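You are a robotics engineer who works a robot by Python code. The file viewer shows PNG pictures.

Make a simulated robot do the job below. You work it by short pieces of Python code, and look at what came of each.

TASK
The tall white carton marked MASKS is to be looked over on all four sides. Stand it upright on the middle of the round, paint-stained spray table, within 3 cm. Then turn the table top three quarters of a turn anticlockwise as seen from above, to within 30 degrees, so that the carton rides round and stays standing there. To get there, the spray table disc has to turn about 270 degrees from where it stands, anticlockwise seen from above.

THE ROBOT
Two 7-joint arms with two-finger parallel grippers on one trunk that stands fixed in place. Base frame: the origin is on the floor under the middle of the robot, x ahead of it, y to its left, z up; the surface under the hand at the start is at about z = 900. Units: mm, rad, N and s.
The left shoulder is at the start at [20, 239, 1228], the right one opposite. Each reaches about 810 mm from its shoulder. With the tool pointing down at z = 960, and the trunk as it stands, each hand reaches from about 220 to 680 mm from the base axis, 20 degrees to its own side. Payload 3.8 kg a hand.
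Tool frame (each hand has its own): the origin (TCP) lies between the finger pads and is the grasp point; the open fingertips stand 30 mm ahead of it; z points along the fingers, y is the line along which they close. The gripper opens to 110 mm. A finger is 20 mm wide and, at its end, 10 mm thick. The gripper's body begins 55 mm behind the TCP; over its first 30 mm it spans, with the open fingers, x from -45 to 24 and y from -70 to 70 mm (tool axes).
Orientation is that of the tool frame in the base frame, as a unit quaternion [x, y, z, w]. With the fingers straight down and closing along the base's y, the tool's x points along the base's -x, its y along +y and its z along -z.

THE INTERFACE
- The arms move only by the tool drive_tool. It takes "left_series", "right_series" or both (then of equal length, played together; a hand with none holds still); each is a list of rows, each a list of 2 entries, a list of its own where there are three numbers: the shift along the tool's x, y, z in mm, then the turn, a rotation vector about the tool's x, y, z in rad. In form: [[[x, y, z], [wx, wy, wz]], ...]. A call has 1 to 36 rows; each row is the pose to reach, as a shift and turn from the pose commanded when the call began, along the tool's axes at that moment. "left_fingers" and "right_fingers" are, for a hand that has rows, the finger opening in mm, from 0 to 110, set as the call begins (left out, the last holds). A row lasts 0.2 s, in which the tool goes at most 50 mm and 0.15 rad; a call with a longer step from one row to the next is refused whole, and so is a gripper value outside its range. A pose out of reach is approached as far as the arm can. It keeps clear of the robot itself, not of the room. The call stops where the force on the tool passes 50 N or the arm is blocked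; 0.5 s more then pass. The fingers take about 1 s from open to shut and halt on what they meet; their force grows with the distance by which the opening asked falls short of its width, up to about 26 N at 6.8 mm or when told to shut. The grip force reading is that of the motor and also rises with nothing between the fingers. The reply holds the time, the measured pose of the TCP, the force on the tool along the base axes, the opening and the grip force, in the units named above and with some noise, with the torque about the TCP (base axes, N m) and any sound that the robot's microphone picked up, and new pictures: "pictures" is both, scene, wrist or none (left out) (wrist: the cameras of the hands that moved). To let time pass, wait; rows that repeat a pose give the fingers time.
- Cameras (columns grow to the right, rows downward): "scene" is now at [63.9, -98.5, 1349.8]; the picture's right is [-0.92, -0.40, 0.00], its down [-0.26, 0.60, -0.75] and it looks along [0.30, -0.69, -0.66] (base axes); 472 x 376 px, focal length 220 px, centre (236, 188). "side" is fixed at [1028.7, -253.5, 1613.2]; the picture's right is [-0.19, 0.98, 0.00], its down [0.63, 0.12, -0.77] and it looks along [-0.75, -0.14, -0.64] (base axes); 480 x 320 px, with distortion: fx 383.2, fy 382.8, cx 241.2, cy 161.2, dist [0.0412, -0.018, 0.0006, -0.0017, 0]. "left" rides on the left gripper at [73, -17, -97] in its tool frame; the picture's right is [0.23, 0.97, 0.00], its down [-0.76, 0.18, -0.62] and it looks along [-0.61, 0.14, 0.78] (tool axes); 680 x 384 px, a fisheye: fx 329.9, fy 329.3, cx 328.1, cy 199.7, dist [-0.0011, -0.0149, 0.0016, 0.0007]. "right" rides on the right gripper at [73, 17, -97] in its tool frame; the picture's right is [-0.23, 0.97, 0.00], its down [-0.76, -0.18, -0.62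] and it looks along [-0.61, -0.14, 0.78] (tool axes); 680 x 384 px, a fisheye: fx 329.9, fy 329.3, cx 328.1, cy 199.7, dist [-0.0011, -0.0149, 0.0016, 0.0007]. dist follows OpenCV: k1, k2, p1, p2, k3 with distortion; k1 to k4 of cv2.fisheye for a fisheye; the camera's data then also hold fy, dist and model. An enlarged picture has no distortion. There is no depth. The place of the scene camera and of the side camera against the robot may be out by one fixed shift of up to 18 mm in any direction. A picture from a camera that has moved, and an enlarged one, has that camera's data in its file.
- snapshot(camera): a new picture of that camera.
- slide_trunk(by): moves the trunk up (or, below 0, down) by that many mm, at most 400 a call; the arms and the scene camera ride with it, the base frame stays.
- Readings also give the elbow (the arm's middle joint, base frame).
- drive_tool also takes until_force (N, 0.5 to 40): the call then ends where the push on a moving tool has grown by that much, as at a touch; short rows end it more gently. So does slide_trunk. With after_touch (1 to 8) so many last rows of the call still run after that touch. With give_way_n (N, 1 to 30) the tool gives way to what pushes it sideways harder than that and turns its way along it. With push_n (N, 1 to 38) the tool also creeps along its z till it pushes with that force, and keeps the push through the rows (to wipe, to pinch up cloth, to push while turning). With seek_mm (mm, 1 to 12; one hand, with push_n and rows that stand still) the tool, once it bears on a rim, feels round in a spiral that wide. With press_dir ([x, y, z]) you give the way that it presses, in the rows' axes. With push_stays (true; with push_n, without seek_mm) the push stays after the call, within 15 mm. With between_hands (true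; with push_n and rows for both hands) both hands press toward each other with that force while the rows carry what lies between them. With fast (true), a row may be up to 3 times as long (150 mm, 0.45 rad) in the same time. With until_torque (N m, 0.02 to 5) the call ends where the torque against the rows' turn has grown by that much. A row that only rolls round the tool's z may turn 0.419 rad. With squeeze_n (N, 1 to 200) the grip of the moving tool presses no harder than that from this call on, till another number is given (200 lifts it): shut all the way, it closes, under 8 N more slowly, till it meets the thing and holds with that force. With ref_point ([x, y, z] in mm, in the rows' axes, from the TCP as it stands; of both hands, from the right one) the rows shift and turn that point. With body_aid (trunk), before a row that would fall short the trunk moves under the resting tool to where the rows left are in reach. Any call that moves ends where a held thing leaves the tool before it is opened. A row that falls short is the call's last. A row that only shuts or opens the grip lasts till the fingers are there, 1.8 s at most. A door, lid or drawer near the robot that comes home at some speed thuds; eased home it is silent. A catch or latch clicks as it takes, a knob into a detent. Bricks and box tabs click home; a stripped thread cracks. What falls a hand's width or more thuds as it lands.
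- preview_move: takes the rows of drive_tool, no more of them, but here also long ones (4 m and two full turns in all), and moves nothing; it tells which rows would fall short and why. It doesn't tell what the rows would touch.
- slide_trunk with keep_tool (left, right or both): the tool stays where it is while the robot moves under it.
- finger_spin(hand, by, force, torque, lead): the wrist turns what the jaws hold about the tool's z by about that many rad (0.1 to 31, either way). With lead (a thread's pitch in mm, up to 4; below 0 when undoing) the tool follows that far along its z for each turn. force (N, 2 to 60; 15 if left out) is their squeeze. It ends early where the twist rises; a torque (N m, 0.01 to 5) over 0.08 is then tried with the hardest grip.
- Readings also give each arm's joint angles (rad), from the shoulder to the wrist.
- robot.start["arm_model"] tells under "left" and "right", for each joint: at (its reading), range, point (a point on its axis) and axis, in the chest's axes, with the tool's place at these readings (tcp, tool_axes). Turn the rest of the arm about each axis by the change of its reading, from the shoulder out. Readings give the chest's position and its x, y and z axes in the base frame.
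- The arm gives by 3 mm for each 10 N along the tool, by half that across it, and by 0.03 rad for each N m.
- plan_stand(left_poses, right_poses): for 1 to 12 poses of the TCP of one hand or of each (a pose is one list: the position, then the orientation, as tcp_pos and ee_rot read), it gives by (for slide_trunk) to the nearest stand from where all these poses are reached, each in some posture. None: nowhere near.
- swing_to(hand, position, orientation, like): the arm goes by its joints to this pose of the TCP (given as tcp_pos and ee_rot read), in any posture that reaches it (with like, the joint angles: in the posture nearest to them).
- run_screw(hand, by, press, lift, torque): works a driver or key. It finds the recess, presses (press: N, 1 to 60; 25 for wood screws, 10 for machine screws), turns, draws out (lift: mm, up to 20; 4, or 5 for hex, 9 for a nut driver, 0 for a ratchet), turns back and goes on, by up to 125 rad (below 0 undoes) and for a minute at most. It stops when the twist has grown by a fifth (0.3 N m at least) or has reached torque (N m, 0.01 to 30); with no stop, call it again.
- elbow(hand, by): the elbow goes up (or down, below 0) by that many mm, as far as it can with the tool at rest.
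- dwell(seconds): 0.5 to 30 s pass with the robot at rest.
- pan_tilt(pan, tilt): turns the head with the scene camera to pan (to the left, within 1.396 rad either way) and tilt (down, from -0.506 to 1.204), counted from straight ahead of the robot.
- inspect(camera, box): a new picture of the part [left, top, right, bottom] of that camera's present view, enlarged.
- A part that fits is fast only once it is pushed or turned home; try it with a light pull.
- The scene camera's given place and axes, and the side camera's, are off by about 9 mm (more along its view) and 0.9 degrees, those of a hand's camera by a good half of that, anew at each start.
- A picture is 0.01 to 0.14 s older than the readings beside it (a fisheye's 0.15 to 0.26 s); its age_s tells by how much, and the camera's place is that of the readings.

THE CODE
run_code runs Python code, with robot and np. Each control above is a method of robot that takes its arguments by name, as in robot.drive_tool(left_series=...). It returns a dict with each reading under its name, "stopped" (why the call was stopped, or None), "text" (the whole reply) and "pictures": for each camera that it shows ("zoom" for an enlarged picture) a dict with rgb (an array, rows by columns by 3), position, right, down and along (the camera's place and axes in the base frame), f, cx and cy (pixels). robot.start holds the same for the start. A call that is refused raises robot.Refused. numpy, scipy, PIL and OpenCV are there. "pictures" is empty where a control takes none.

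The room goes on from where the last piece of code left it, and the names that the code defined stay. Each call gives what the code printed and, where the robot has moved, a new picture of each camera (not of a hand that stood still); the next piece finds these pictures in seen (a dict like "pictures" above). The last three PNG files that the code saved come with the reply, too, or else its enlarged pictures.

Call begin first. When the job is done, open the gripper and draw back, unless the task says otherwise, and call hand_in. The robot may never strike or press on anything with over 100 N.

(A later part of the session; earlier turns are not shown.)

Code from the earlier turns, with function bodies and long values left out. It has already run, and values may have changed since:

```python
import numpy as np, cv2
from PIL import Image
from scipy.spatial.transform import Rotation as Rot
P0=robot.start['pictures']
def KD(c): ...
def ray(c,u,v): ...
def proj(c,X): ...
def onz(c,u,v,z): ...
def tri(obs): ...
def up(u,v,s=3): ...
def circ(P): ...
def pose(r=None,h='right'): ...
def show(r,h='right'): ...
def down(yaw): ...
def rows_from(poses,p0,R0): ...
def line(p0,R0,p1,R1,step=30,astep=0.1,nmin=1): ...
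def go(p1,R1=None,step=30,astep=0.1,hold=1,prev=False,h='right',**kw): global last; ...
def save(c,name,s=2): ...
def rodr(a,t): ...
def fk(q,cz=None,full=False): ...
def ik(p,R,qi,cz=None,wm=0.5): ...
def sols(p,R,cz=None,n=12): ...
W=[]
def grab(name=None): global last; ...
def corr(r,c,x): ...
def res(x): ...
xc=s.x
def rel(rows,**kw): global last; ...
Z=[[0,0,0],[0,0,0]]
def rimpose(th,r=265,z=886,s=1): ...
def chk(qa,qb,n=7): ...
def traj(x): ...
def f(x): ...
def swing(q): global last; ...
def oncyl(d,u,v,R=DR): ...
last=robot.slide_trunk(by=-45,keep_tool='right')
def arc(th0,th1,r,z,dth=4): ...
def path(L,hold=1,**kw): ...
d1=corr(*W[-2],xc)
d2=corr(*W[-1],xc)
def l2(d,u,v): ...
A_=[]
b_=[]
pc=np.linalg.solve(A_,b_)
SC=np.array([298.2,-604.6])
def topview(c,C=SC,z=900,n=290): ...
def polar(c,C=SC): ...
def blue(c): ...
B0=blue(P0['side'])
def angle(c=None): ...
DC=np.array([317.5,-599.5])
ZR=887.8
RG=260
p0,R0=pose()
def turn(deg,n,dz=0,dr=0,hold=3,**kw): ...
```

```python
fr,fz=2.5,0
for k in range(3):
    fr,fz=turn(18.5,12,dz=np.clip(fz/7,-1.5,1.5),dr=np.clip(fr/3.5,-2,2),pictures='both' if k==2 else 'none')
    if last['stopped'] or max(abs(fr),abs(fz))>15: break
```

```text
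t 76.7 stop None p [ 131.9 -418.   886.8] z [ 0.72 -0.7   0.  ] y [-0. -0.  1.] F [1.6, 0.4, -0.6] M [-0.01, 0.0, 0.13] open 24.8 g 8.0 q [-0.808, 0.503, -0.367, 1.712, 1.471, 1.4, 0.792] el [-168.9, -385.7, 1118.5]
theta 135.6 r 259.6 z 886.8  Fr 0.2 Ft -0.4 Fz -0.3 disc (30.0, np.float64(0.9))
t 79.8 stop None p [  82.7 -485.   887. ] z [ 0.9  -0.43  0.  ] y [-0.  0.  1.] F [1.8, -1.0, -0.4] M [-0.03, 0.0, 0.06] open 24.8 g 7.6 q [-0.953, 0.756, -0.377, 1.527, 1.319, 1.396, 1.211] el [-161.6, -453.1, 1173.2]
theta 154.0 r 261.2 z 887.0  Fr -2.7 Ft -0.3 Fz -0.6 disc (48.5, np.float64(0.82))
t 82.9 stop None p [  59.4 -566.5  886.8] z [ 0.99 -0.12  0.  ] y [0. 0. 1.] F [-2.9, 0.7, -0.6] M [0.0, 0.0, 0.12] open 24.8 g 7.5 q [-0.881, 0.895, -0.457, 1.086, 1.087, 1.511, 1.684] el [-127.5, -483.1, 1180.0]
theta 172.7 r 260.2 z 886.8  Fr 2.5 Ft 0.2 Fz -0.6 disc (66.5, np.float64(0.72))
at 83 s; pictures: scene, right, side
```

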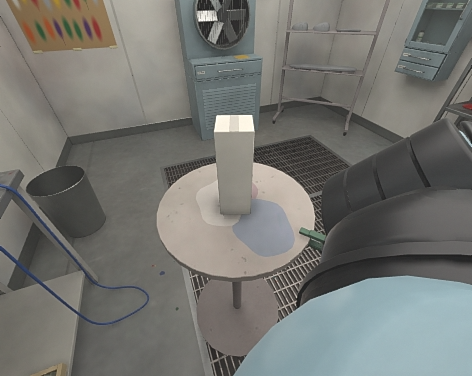

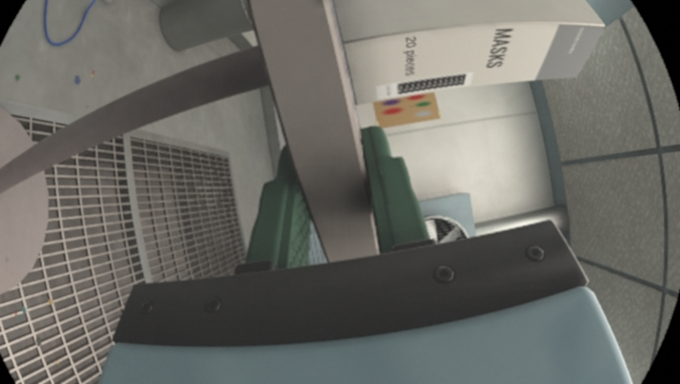

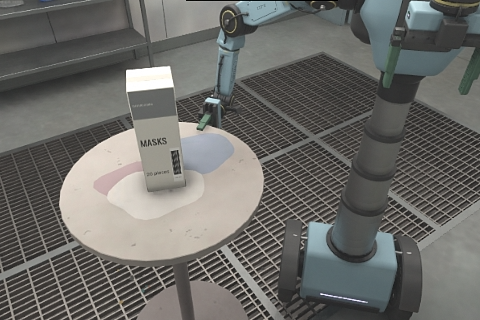

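```python
ZR=887.0
def release():
    rel([Z]*4,right_fingers=56)
    rel([[[0,0,-s],[0,0,0]] for s in (8,20,35,50,60,60)])
    print('released',angle())
def th_now():
    p,_=pose();return np.degrees(np.arctan2(*(p[:2]-DC)[::-1]))%360
def regrip():
    path(arc(th_now(),105,320,ZR,4.5))
    p0,R0=pose();path(line(p0,R0,*rimpose(105,RG,ZR,1),step=6),until_force=5)
    assert last['stopped'] is None
    rel([Z]*3,right_fingers=32)
    rel([Z]*5,right_fingers=0,squeeze_n=8)
    F=robot.dwell(seconds=0.8)['right_mean force'];print('grip',F,angle())
    assert 20<last['right_opening']<27
    return F[2]
def stroke(total,fz):
    fr=0
    for k in range(4):
        fr,fz=turn(total/4,12,dz=np.clip(fz/7,-1.5,1.5),dr=np.clip(fr/6,-2,2),pictures='both' if k==3 else 'none')
        assert last['stopped'] is None and max(abs(fr),abs(fz))<15
release();fz=regrip();stroke(68,fz)
```

```text
t 84.9 stop None p [  59.8 -564.3  887.3] z [ 0.99 -0.13 -0.  ] y [0. 0. 1.] F [-0.3, 0.4, 0.0] M [-0.03, 0.0, 0.0] open 56.1 g 0.1 q [-0.881, 0.894, -0.454, 1.093, 1.094, 1.506, 1.677] el [-128.5, -480.6, 1179.9]
t 86.3 stop None p [   0.9 -557.8  885.1] z [ 0.99 -0.13 -0.  ] y [ 0. -0.  1.] F [-0.1, 0.6, 0.3] M [0.01, -0.02, -0.04] open 56.1 g 0.1 q [-0.916, 0.815, -0.475, 0.972, 1.047, 1.627, 1.733] el [-145.8, -466.1, 1174.9]
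released (66.5, np.float64(0.72))
t 90.0 stop None p [ 232.3 -288.8  891. ] z [ 0.26 -0.97 -0.  ] y [-0. -0.  1.] F [0.7, 0.7, 1.0] M [-0.01, -0.02, 0.0] open 56.1 g 0.0 q [-0.353, -0.077, -0.333, 1.511, 1.415, 1.665, 0.37] el [-62.5, -207.5, 1027.4]
t 92.8 stop None p [ 251.1 -349.2  886.3] z [ 0.26 -0.97  0.01] y [-0.01  0.    1.  ] F [0.7, 0.0, 0.5] M [-0.01, -0.02, -0.02] open 56.1 g 0.1 q [-0.319, 0.009, -0.237, 1.508, 1.494, 1.566, 0.38] el [-56.2, -235.5, 1024.1]
t 94.8 stop None p [ 251.7 -349.2  884.1] z [ 0.26 -0.96  0.01] y [-0.01  0.    1.  ] F [-0.1, -0.2, 0.5] M [0.02, 0.01, -0.02] open 32.4 g 0.0 q [-0.325, 0.012, -0.239, 1.513, 1.494, 1.562, 0.38] el [-54.8, -236.2, 1021.1]
t 96.8 stop None p [ 251.5 -349.3  888.1] z [ 0.26 -0.96  0.  ] y [-0.  0.  1.] F [-0.2, 0.7, 6.3] M [0.08, 0.12, 0.01] open 24.9 g 7.0 q [-0.323, 0.024, -0.253, 1.524, 1.508, 1.574, 0.367] el [-54.4, -237.2, 1021.9]
grip [-0.28, 0.51, 5.21] (66.5, np.float64(0.72))
t 100.7 stop None p [ 182.4 -379.6  887.8] z [ 0.53 -0.85  0.  ] y [0. 0. 1.] F [1.2, -1.7, 2.9] M [-0.01, 0.04, 0.01] open 24.9 g 6.3 q [-0.632, 0.239, -0.298, 1.707, 1.485, 1.412, 0.543] el [-142.6, -309.7, 1064.2]
theta 121.6 r 258.1 z 887.8  Fr -2.7 Ft -0.4 Fz 3.0 disc (82.0, np.float64(0.47))
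t 103.8 stop None p [ 120.9 -428.8  887.9] z [ 0.76 -0.65  0.  ] y [-0. -0.  1.] F [0.3, 0.5, 4.6] M [0.01, 0.17, 0.01] open 25.0 g 6.9 q [-0.86, 0.513, -0.312, 1.695, 1.41, 1.339, 0.874] el [-176.2, -389.3, 1128.3]
theta 139.0 r 260.4 z 887.9  Fr 0.3 Ft -0.4 Fz 4.0 disc (90.0, np.float64(0.21))
t 106.9 stop None p [  81.1 -493.8  887.1] z [ 0.92 -0.4  -0.  ] y [0. 0. 1.] F [-0.7, 0.1, -6.9] M [-0.03, -0.01, 0.05] open 25.2 g 6.2 q [-0.976, 0.747, -0.323, 1.496, 1.258, 1.361, 1.271] el [-162.3, -451.9, 1171.5]
theta 155.9 r 259.0 z 887.1  Fr 0.8 Ft -0.2 Fz -6.2 disc (117.5, np.float64(0.08))
t 110.0 stop None p [  60.4 -568.   886.6] z [ 0.99 -0.12  0.  ] y [-0. -0.  1.] F [-1.6, -0.5, 2.9] M [0.01, 0.06, 0.07] open 25.2 g 6.5 q [-0.887, 0.88, -0.41, 1.07, 1.04, 1.492, 1.71] el [-128.7, -480.1, 1181.0]
theta 173.0 r 259.0 z 886.6  Fr 1.7 Ft -0.1 Fz 3.2 disc (146.5, np.float64(0.28))
at 110 s; pictures: scene, side
```

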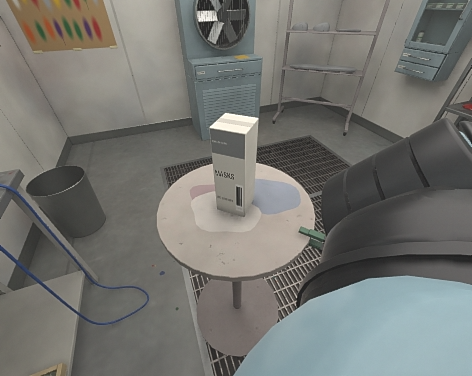

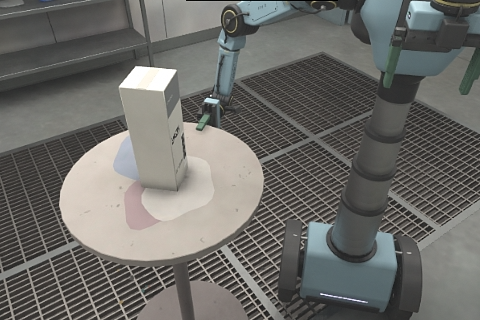

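```python
release();fz=regrip();stroke(67.5,fz)
```

```text
t 111.4 stop None p [  60.5 -567.2  885.7] z [ 0.99 -0.12  0.  ] y [0. 0. 1.] F [0.5, -0.4, -0.5] M [0.01, -0.01, 0.01] open 56.1 g 0.1 q [-0.887, 0.876, -0.407, 1.077, 1.045, 1.487, 1.703] el [-129.1, -477.3, 1178.6]
t 112.9 stop None p [   0.  -560.4  887. ] z [ 0.99 -0.12  0.  ] y [-0.  0.  1.] F [-0.2, 0.0, -0.2] M [0.02, -0.01, 0.01] open 56.1 g 0.1 q [-0.922, 0.798, -0.428, 0.951, 1.0, 1.616, 1.759] el [-149.9, -463.9, 1174.0]
released (146.5, np.float64(0.28))
t 116.6 stop None p [ 235.4 -290.4  888.3] z [ 0.27 -0.96  0.  ] y [-0.  0.  1.] F [0.8, -0.3, -0.1] M [0.02, 0.0, -0.01] open 56.1 g 0.1 q [-0.356, -0.108, -0.286, 1.494, 1.372, 1.618, 0.387] el [-62.9, -193.0, 1028.5]
t 119.4 stop None p [ 249.9 -347.6  886.5] z [ 0.26 -0.97  0.  ] y [-0.  0.  1.] F [-0.8, -0.7, 0.3] M [0.0, 0.0, -0.01] open 56.1 g 0.1 q [-0.333, -0.019, -0.211, 1.518, 1.463, 1.541, 0.375] el [-57.4, -227.4, 1018.3]
t 121.6 stop None p [ 250.2 -347.   887.1] z [ 0.26 -0.97 -0.01] y [ 0.   -0.01  1.  ] F [-0.6, 0.8, -0.2] M [0.03, 0.0, 0.02] open 32.3 g 0.1 q [-0.337, -0.021, -0.209, 1.529, 1.47, 1.536, 0.367] el [-60.6, -225.5, 1022.7]
t 123.4 stop None p [ 250.4 -346.9  888. ] z [ 0.26 -0.97  0.  ] y [0. 0. 1.] F [0.0, 0.4, 2.0] M [-0.02, 0.01, 0.0] open 24.9 g 8.1 q [-0.335, -0.019, -0.209, 1.527, 1.466, 1.538, 0.367] el [-60.6, -225.5, 1022.7]
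grip [0.19, -0.18, 3.06] (147.0, np.float64(0.28))
t 127.3 stop None p [ 180.2 -378.5  887.7] z [ 0.53 -0.85 -0.  ] y [0. 0. 1.] F [0.2, 0.4, 6.2] M [0.08, 0.06, 0.1] open 24.9 g 8.2 q [-0.648, 0.192, -0.257, 1.707, 1.443, 1.372, 0.548] el [-148.6, -292.6, 1062.8]
theta 121.9 r 260.2 z 887.7  Fr -0.1 Ft -0.2 Fz 6.4 disc (153.5, np.float64(0.57))
t 130.4 stop None p [ 120.9 -427.5  887.4] z [ 0.75 -0.66  0.  ] y [-0.  0.  1.] F [0.7, -0.1, 7.1] M [0.06, 0.1, 0.07] open 24.9 g 8.1 q [-0.873, 0.464, -0.267, 1.696, 1.375, 1.3, 0.871] el [-188.0, -377.6, 1124.7]
theta 138.8 r 261.2 z 887.4  Fr 0.0 Ft -0.4 Fz 6.5 disc (168.0, np.float64(0.79))
t 133.5 stop None p [  79.3 -492.7  887.1] z [ 0.91 -0.41 -0.  ] y [ 0. -0.  1.] F [2.1, 0.0, 0.1] M [0.01, -0.03, 0.05] open 24.9 g 8.1 q [-0.991, 0.705, -0.276, 1.501, 1.225, 1.33, 1.272] el [-174.9, -441.8, 1174.0]
theta 155.9 r 261.0 z 887.1  Fr -1.4 Ft -0.5 Fz -0.7 disc (184.0, np.float64(0.86))
t 136.6 stop None p [  57.5 -567.   886.7] z [ 0.99 -0.13 -0.  ] y [0. 0. 1.] F [-2.0, -0.6, -0.1] M [-0.02, 0.0, 0.11] open 24.9 g 8.3 q [-0.911, 0.853, -0.358, 1.086, 1.016, 1.47, 1.709] el [-135.7, -474.9, 1179.9]
theta 172.9 r 262.0 z 886.7  Fr 2.0 Ft -0.1 Fz 0.2 disc (200.5, np.float64(0.93))
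at 137 s; pictures: scene, side
```

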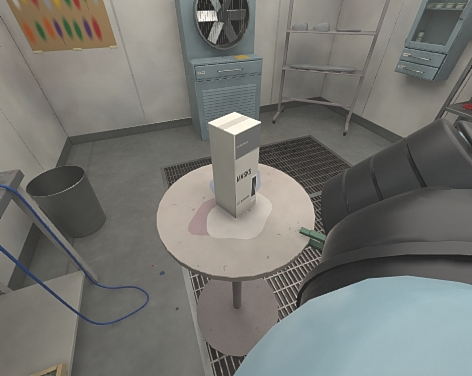

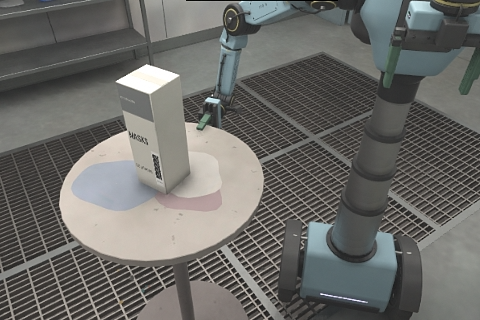

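```python
release();fz=regrip();stroke(68.5,fz)
```

```text
t 138.0 stop None p [  58.2 -565.7  887.3] z [ 0.99 -0.14  0.  ] y [-0. -0.  1.] F [0.1, -0.5, -0.9] M [0.0, -0.01, -0.04] open 55.9 g 0.1 q [-0.915, 0.853, -0.354, 1.096, 1.023, 1.464, 1.7] el [-138.1, -475.0, 1176.6]
t 139.5 stop None p [  -3.7 -556.3  886.2] z [ 0.99 -0.14 -0.  ] y [0. 0. 1.] F [0.0, -0.7, -0.1] M [0.02, 0.0, 0.02] open 55.9 g 0.0 q [-0.946, 0.777, -0.377, 0.974, 0.976, 1.593, 1.754] el [-156.7, -459.2, 1173.1]
released (200.5, np.float64(0.93))
t 143.0 stop None p [ 237.7 -289.5  888.1] z [ 0.27 -0.96  0.  ] y [-0.  0.  1.] F [0.3, -0.5, 0.0] M [0.01, -0.01, -0.01] open 55.9 g 0.1 q [-0.358, -0.14, -0.25, 1.492, 1.344, 1.583, 0.393] el [-65.8, -186.3, 1029.4]
t 145.9 stop None p [ 248.  -350.5  886.5] z [ 0.26 -0.97 -0.01] y [ 0.   -0.01  1.  ] F [-0.5, 1.8, 0.8] M [-0.02, 0.01, 0.0] open 55.9 g 0.1 q [-0.349, -0.059, -0.157, 1.538, 1.428, 1.485, 0.372] el [-64.5, -214.9, 1020.4]
t 148.1 stop None p [ 248.2 -350.4  886.7] z [ 0.25 -0.97 -0.01] y [ 0.   -0.01  1.  ] F [0.2, -0.1, 0.3] M [0.02, -0.03, 0.03] open 32.0 g 0.1 q [-0.347, -0.063, -0.155, 1.536, 1.428, 1.487, 0.37] el [-60.5, -212.3, 1023.9]
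t 149.9 stop None p [ 248.2 -350.3  886.7] z [ 0.25 -0.97 -0.  ] y [-0. -0.  1.] F [0.5, -1.1, 0.1] M [-0.13, 0.01, 0.02] open 25.0 g 7.8 q [-0.346, -0.061, -0.155, 1.531, 1.422, 1.491, 0.374] el [-62.5, -214.0, 1025.3]
grip [-0.14, -0.03, 0.02] (200.5, np.float64(0.93))
t 153.8 stop None p [ 178.5 -381.4  887.4] z [ 0.53 -0.85 -0.  ] y [ 0. -0.  1.] F [0.1, 0.8, -0.6] M [-0.13, -0.02, 0.08] open 25.0 g 7.1 q [-0.663, 0.166, -0.218, 1.71, 1.417, 1.328, 0.557] el [-151.9, -286.8, 1064.0]
theta 122.5 r 258.6 z 887.4  Fr 1.1 Ft -0.6 Fz -0.1 disc (217.0, np.float64(0.98))
t 156.9 stop None p [ 120.9 -431.5  887.1] z [ 0.76 -0.66 -0.  ] y [ 0. -0.  1.] F [-0.2, 0.1, -0.4] M [-0.06, -0.08, 0.08] open 25.0 g 7.8 q [-0.89, 0.429, -0.213, 1.696, 1.333, 1.248, 0.89] el [-192.6, -368.6, 1125.7]
theta 139.5 r 258.6 z 887.1  Fr -0.3 Ft 0.1 Fz 0.1 disc (234.0, np.float64(0.98))
t 160.4 stop None p [  79.  -497.6  888.2] z [ 0.92 -0.4  -0.  ] y [0. 0. 1.] F [1.8, 0.3, 0.7] M [-0.12, -0.04, 0.11] open 25.0 g 7.5 q [-1.002, 0.689, -0.234, 1.491, 1.189, 1.302, 1.302] el [-177.1, -438.0, 1174.1]
theta 156.9 r 259.4 z 888.2  Fr -1.4 Ft -0.7 Fz 0.0 disc (251.5, np.float64(0.99))
t 164.0 stop None p [  59.1 -571.1  887.5] z [ 0.99 -0.12  0.  ] y [0. 0. 1.] F [-3.5, 1.0, 0.4] M [-0.08, -0.02, 0.06] open 25.0 g 7.4 q [-0.911, 0.843, -0.321, 1.068, 0.979, 1.457, 1.735] el [-139.5, -473.0, 1177.5]
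theta 173.7 r 260.0 z 887.5  Fr 1.4 Ft -0.2 Fz -0.4 disc (268.5, np.float64(0.99))
at 164 s; pictures: scene, right, side
```

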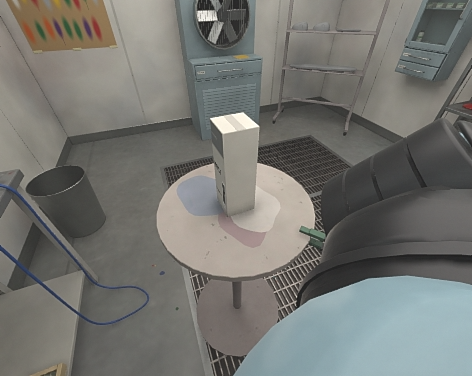

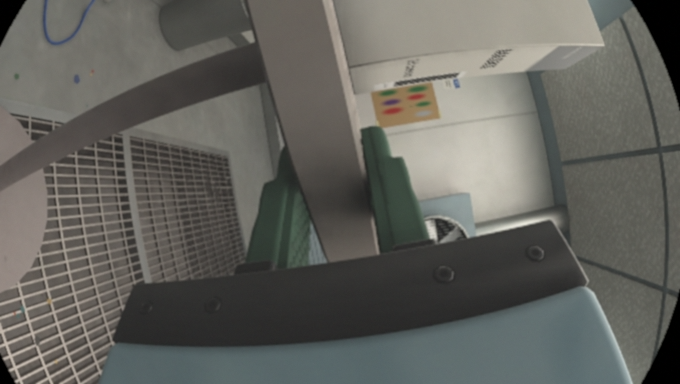

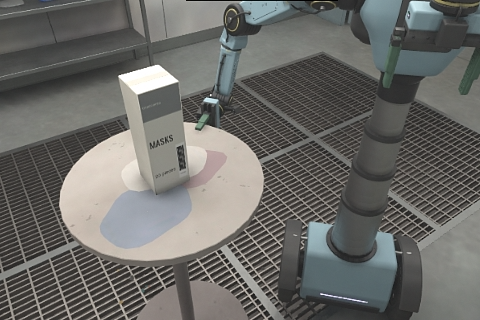

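```python
release()
p0,R0=pose()
L=line(p0,R0,*rimpose(160,380,ZR,1),step=20);L+=line(*L[-1],*rimpose(155,450,ZR+10,1),step=20)
t=robot.preview_move(right_series=rows_from(L,p0,R0))['text'];print(t)
if 'every row' in t: path(L,right_fingers=110,pictures='both')
last=robot.dwell(seconds=4)
c=robot.snapshot(camera='side')['pictures']['side'];print(angle(c))
Image.fromarray(np.hstack([topview(P0['side']),topview(c)])).save('a.png');save(c,'b.png',3)
```

```text
t 166.0 stop None p [  60.1 -571.9  886.6] z [ 0.99 -0.12  0.  ] y [0. 0. 1.] F [0.3, -0.2, 0.0] M [-0.01, -0.02, 0.0] open 56.0 g 0.1 q [-0.908, 0.843, -0.323, 1.066, 0.979, 1.456, 1.738] el [-137.9, -475.4, 1176.6]
t 167.6 stop None p [  -0.2 -563.   886.1] z [ 0.99 -0.12  0.  ] y [0. 0. 1.] F [-0.2, 0.3, -0.3] M [0.0, 0.02, 0.01] open 56.0 g 0.1 q [-0.939, 0.77, -0.344, 0.942, 0.935, 1.588, 1.791] el [-152.7, -456.3, 1173.5]
released (268.5, np.float64(0.99))
every row is in reach
t 170.0 stop None p [ -91.  -410.3  897.6] z [ 0.91 -0.42 -0.  ] y [ 0. -0.  1.] F [0.7, -0.3, -0.6] M [0.03, 0.0, 0.01] open 109.8 g 0.1 q [-1.155, 0.466, -0.38, 1.299, 0.988, 1.658, 1.396] el [-238.0, -375.4, 1193.7]
(268.5, np.float64(0.99))
at 174 s; pictures: scene, right, side, a.png, b.png
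```

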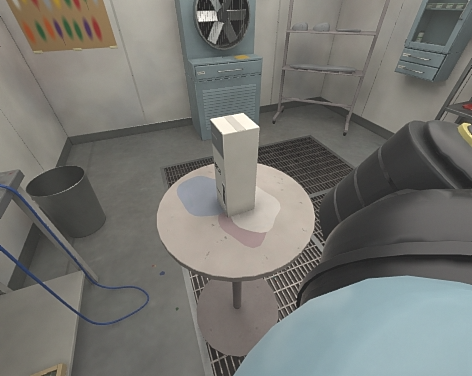

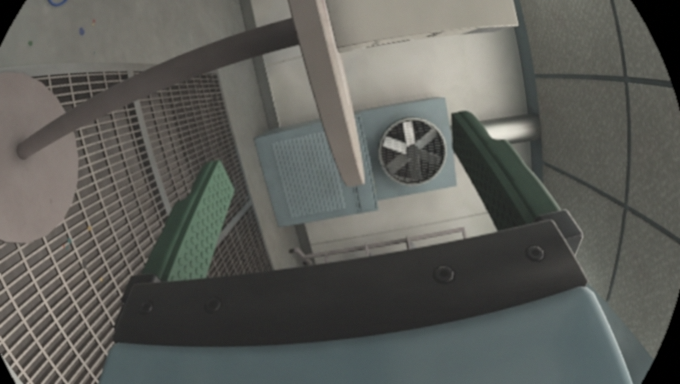

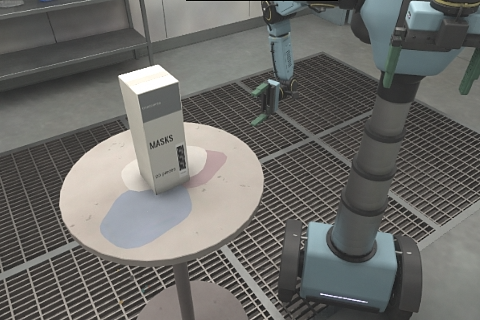

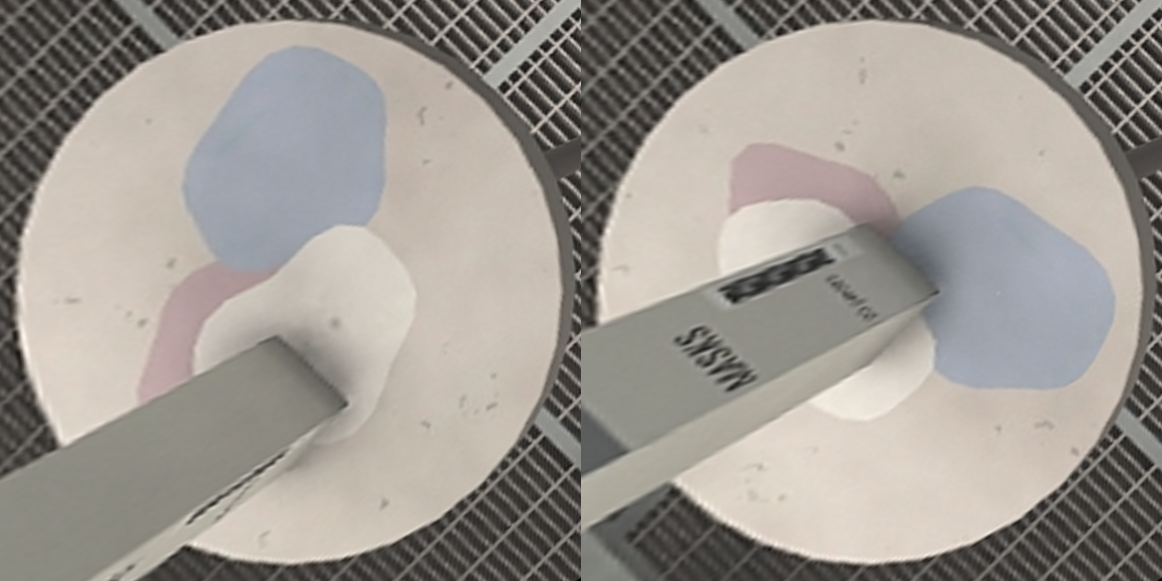

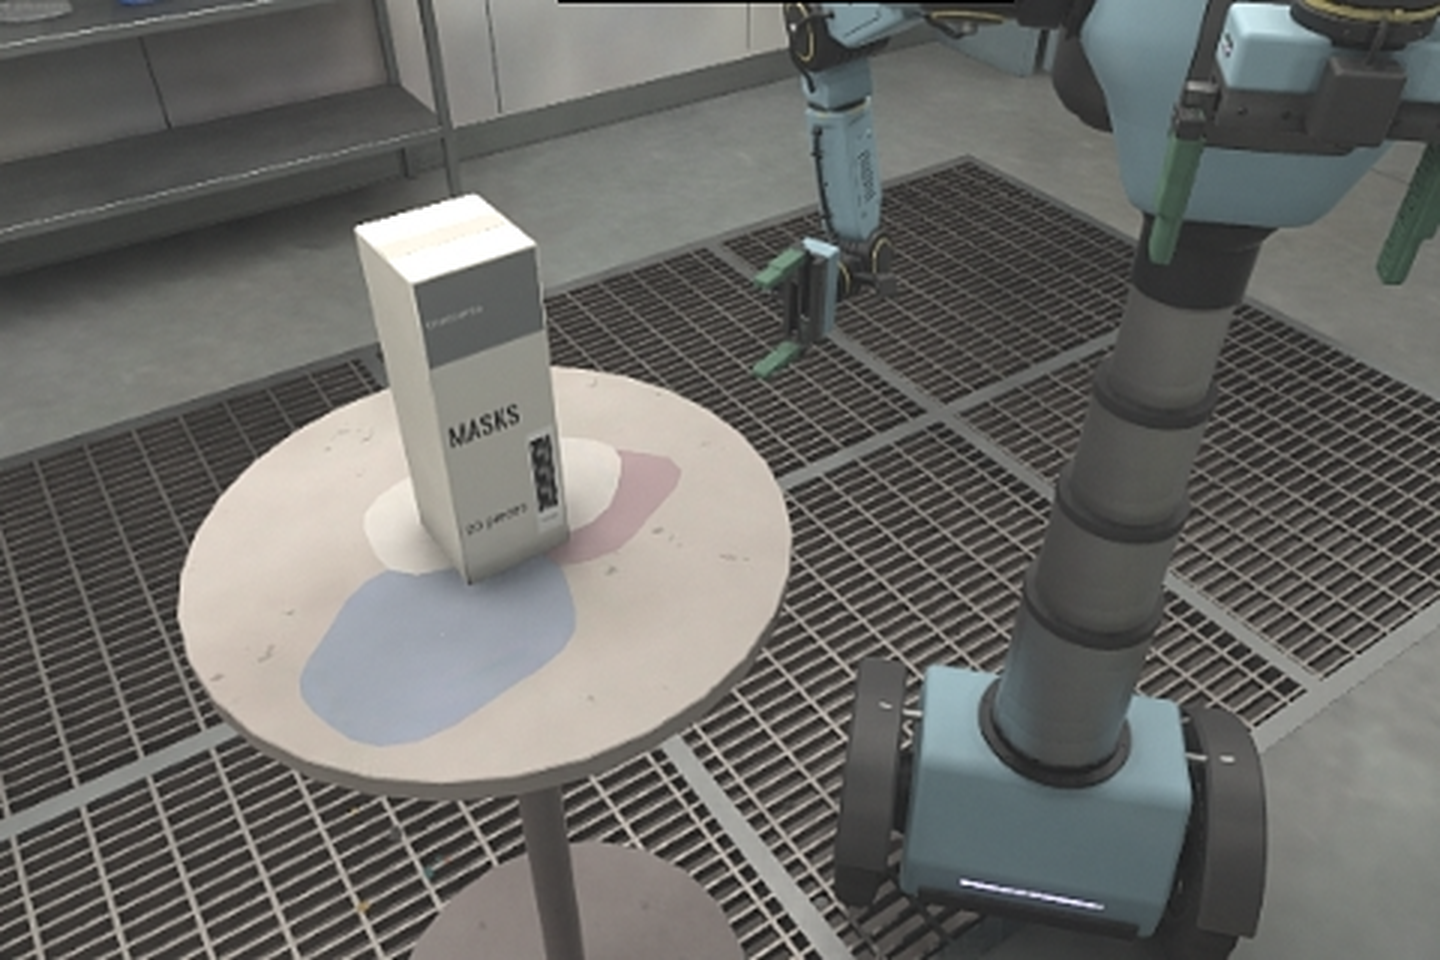

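```python
b=np.array([onz(c,*up(*p),900) for p in [(420,519),(469,583),(569,539)]]);m=(b[0]+b[2])/2
print(b,m,np.linalg.norm(m[:2]-SC))
```

```text
[[ 292.17 -681.05  900.  ]
 [ 364.01 -606.63  900.  ]
 [ 293.19 -537.28  900.  ]] [ 292.68 -609.16  900.  ] 7.163985131461476
at 174 s; pictures: none, as the robot has not moved
```

Request:
hand_in()

```text
Handed in.
```

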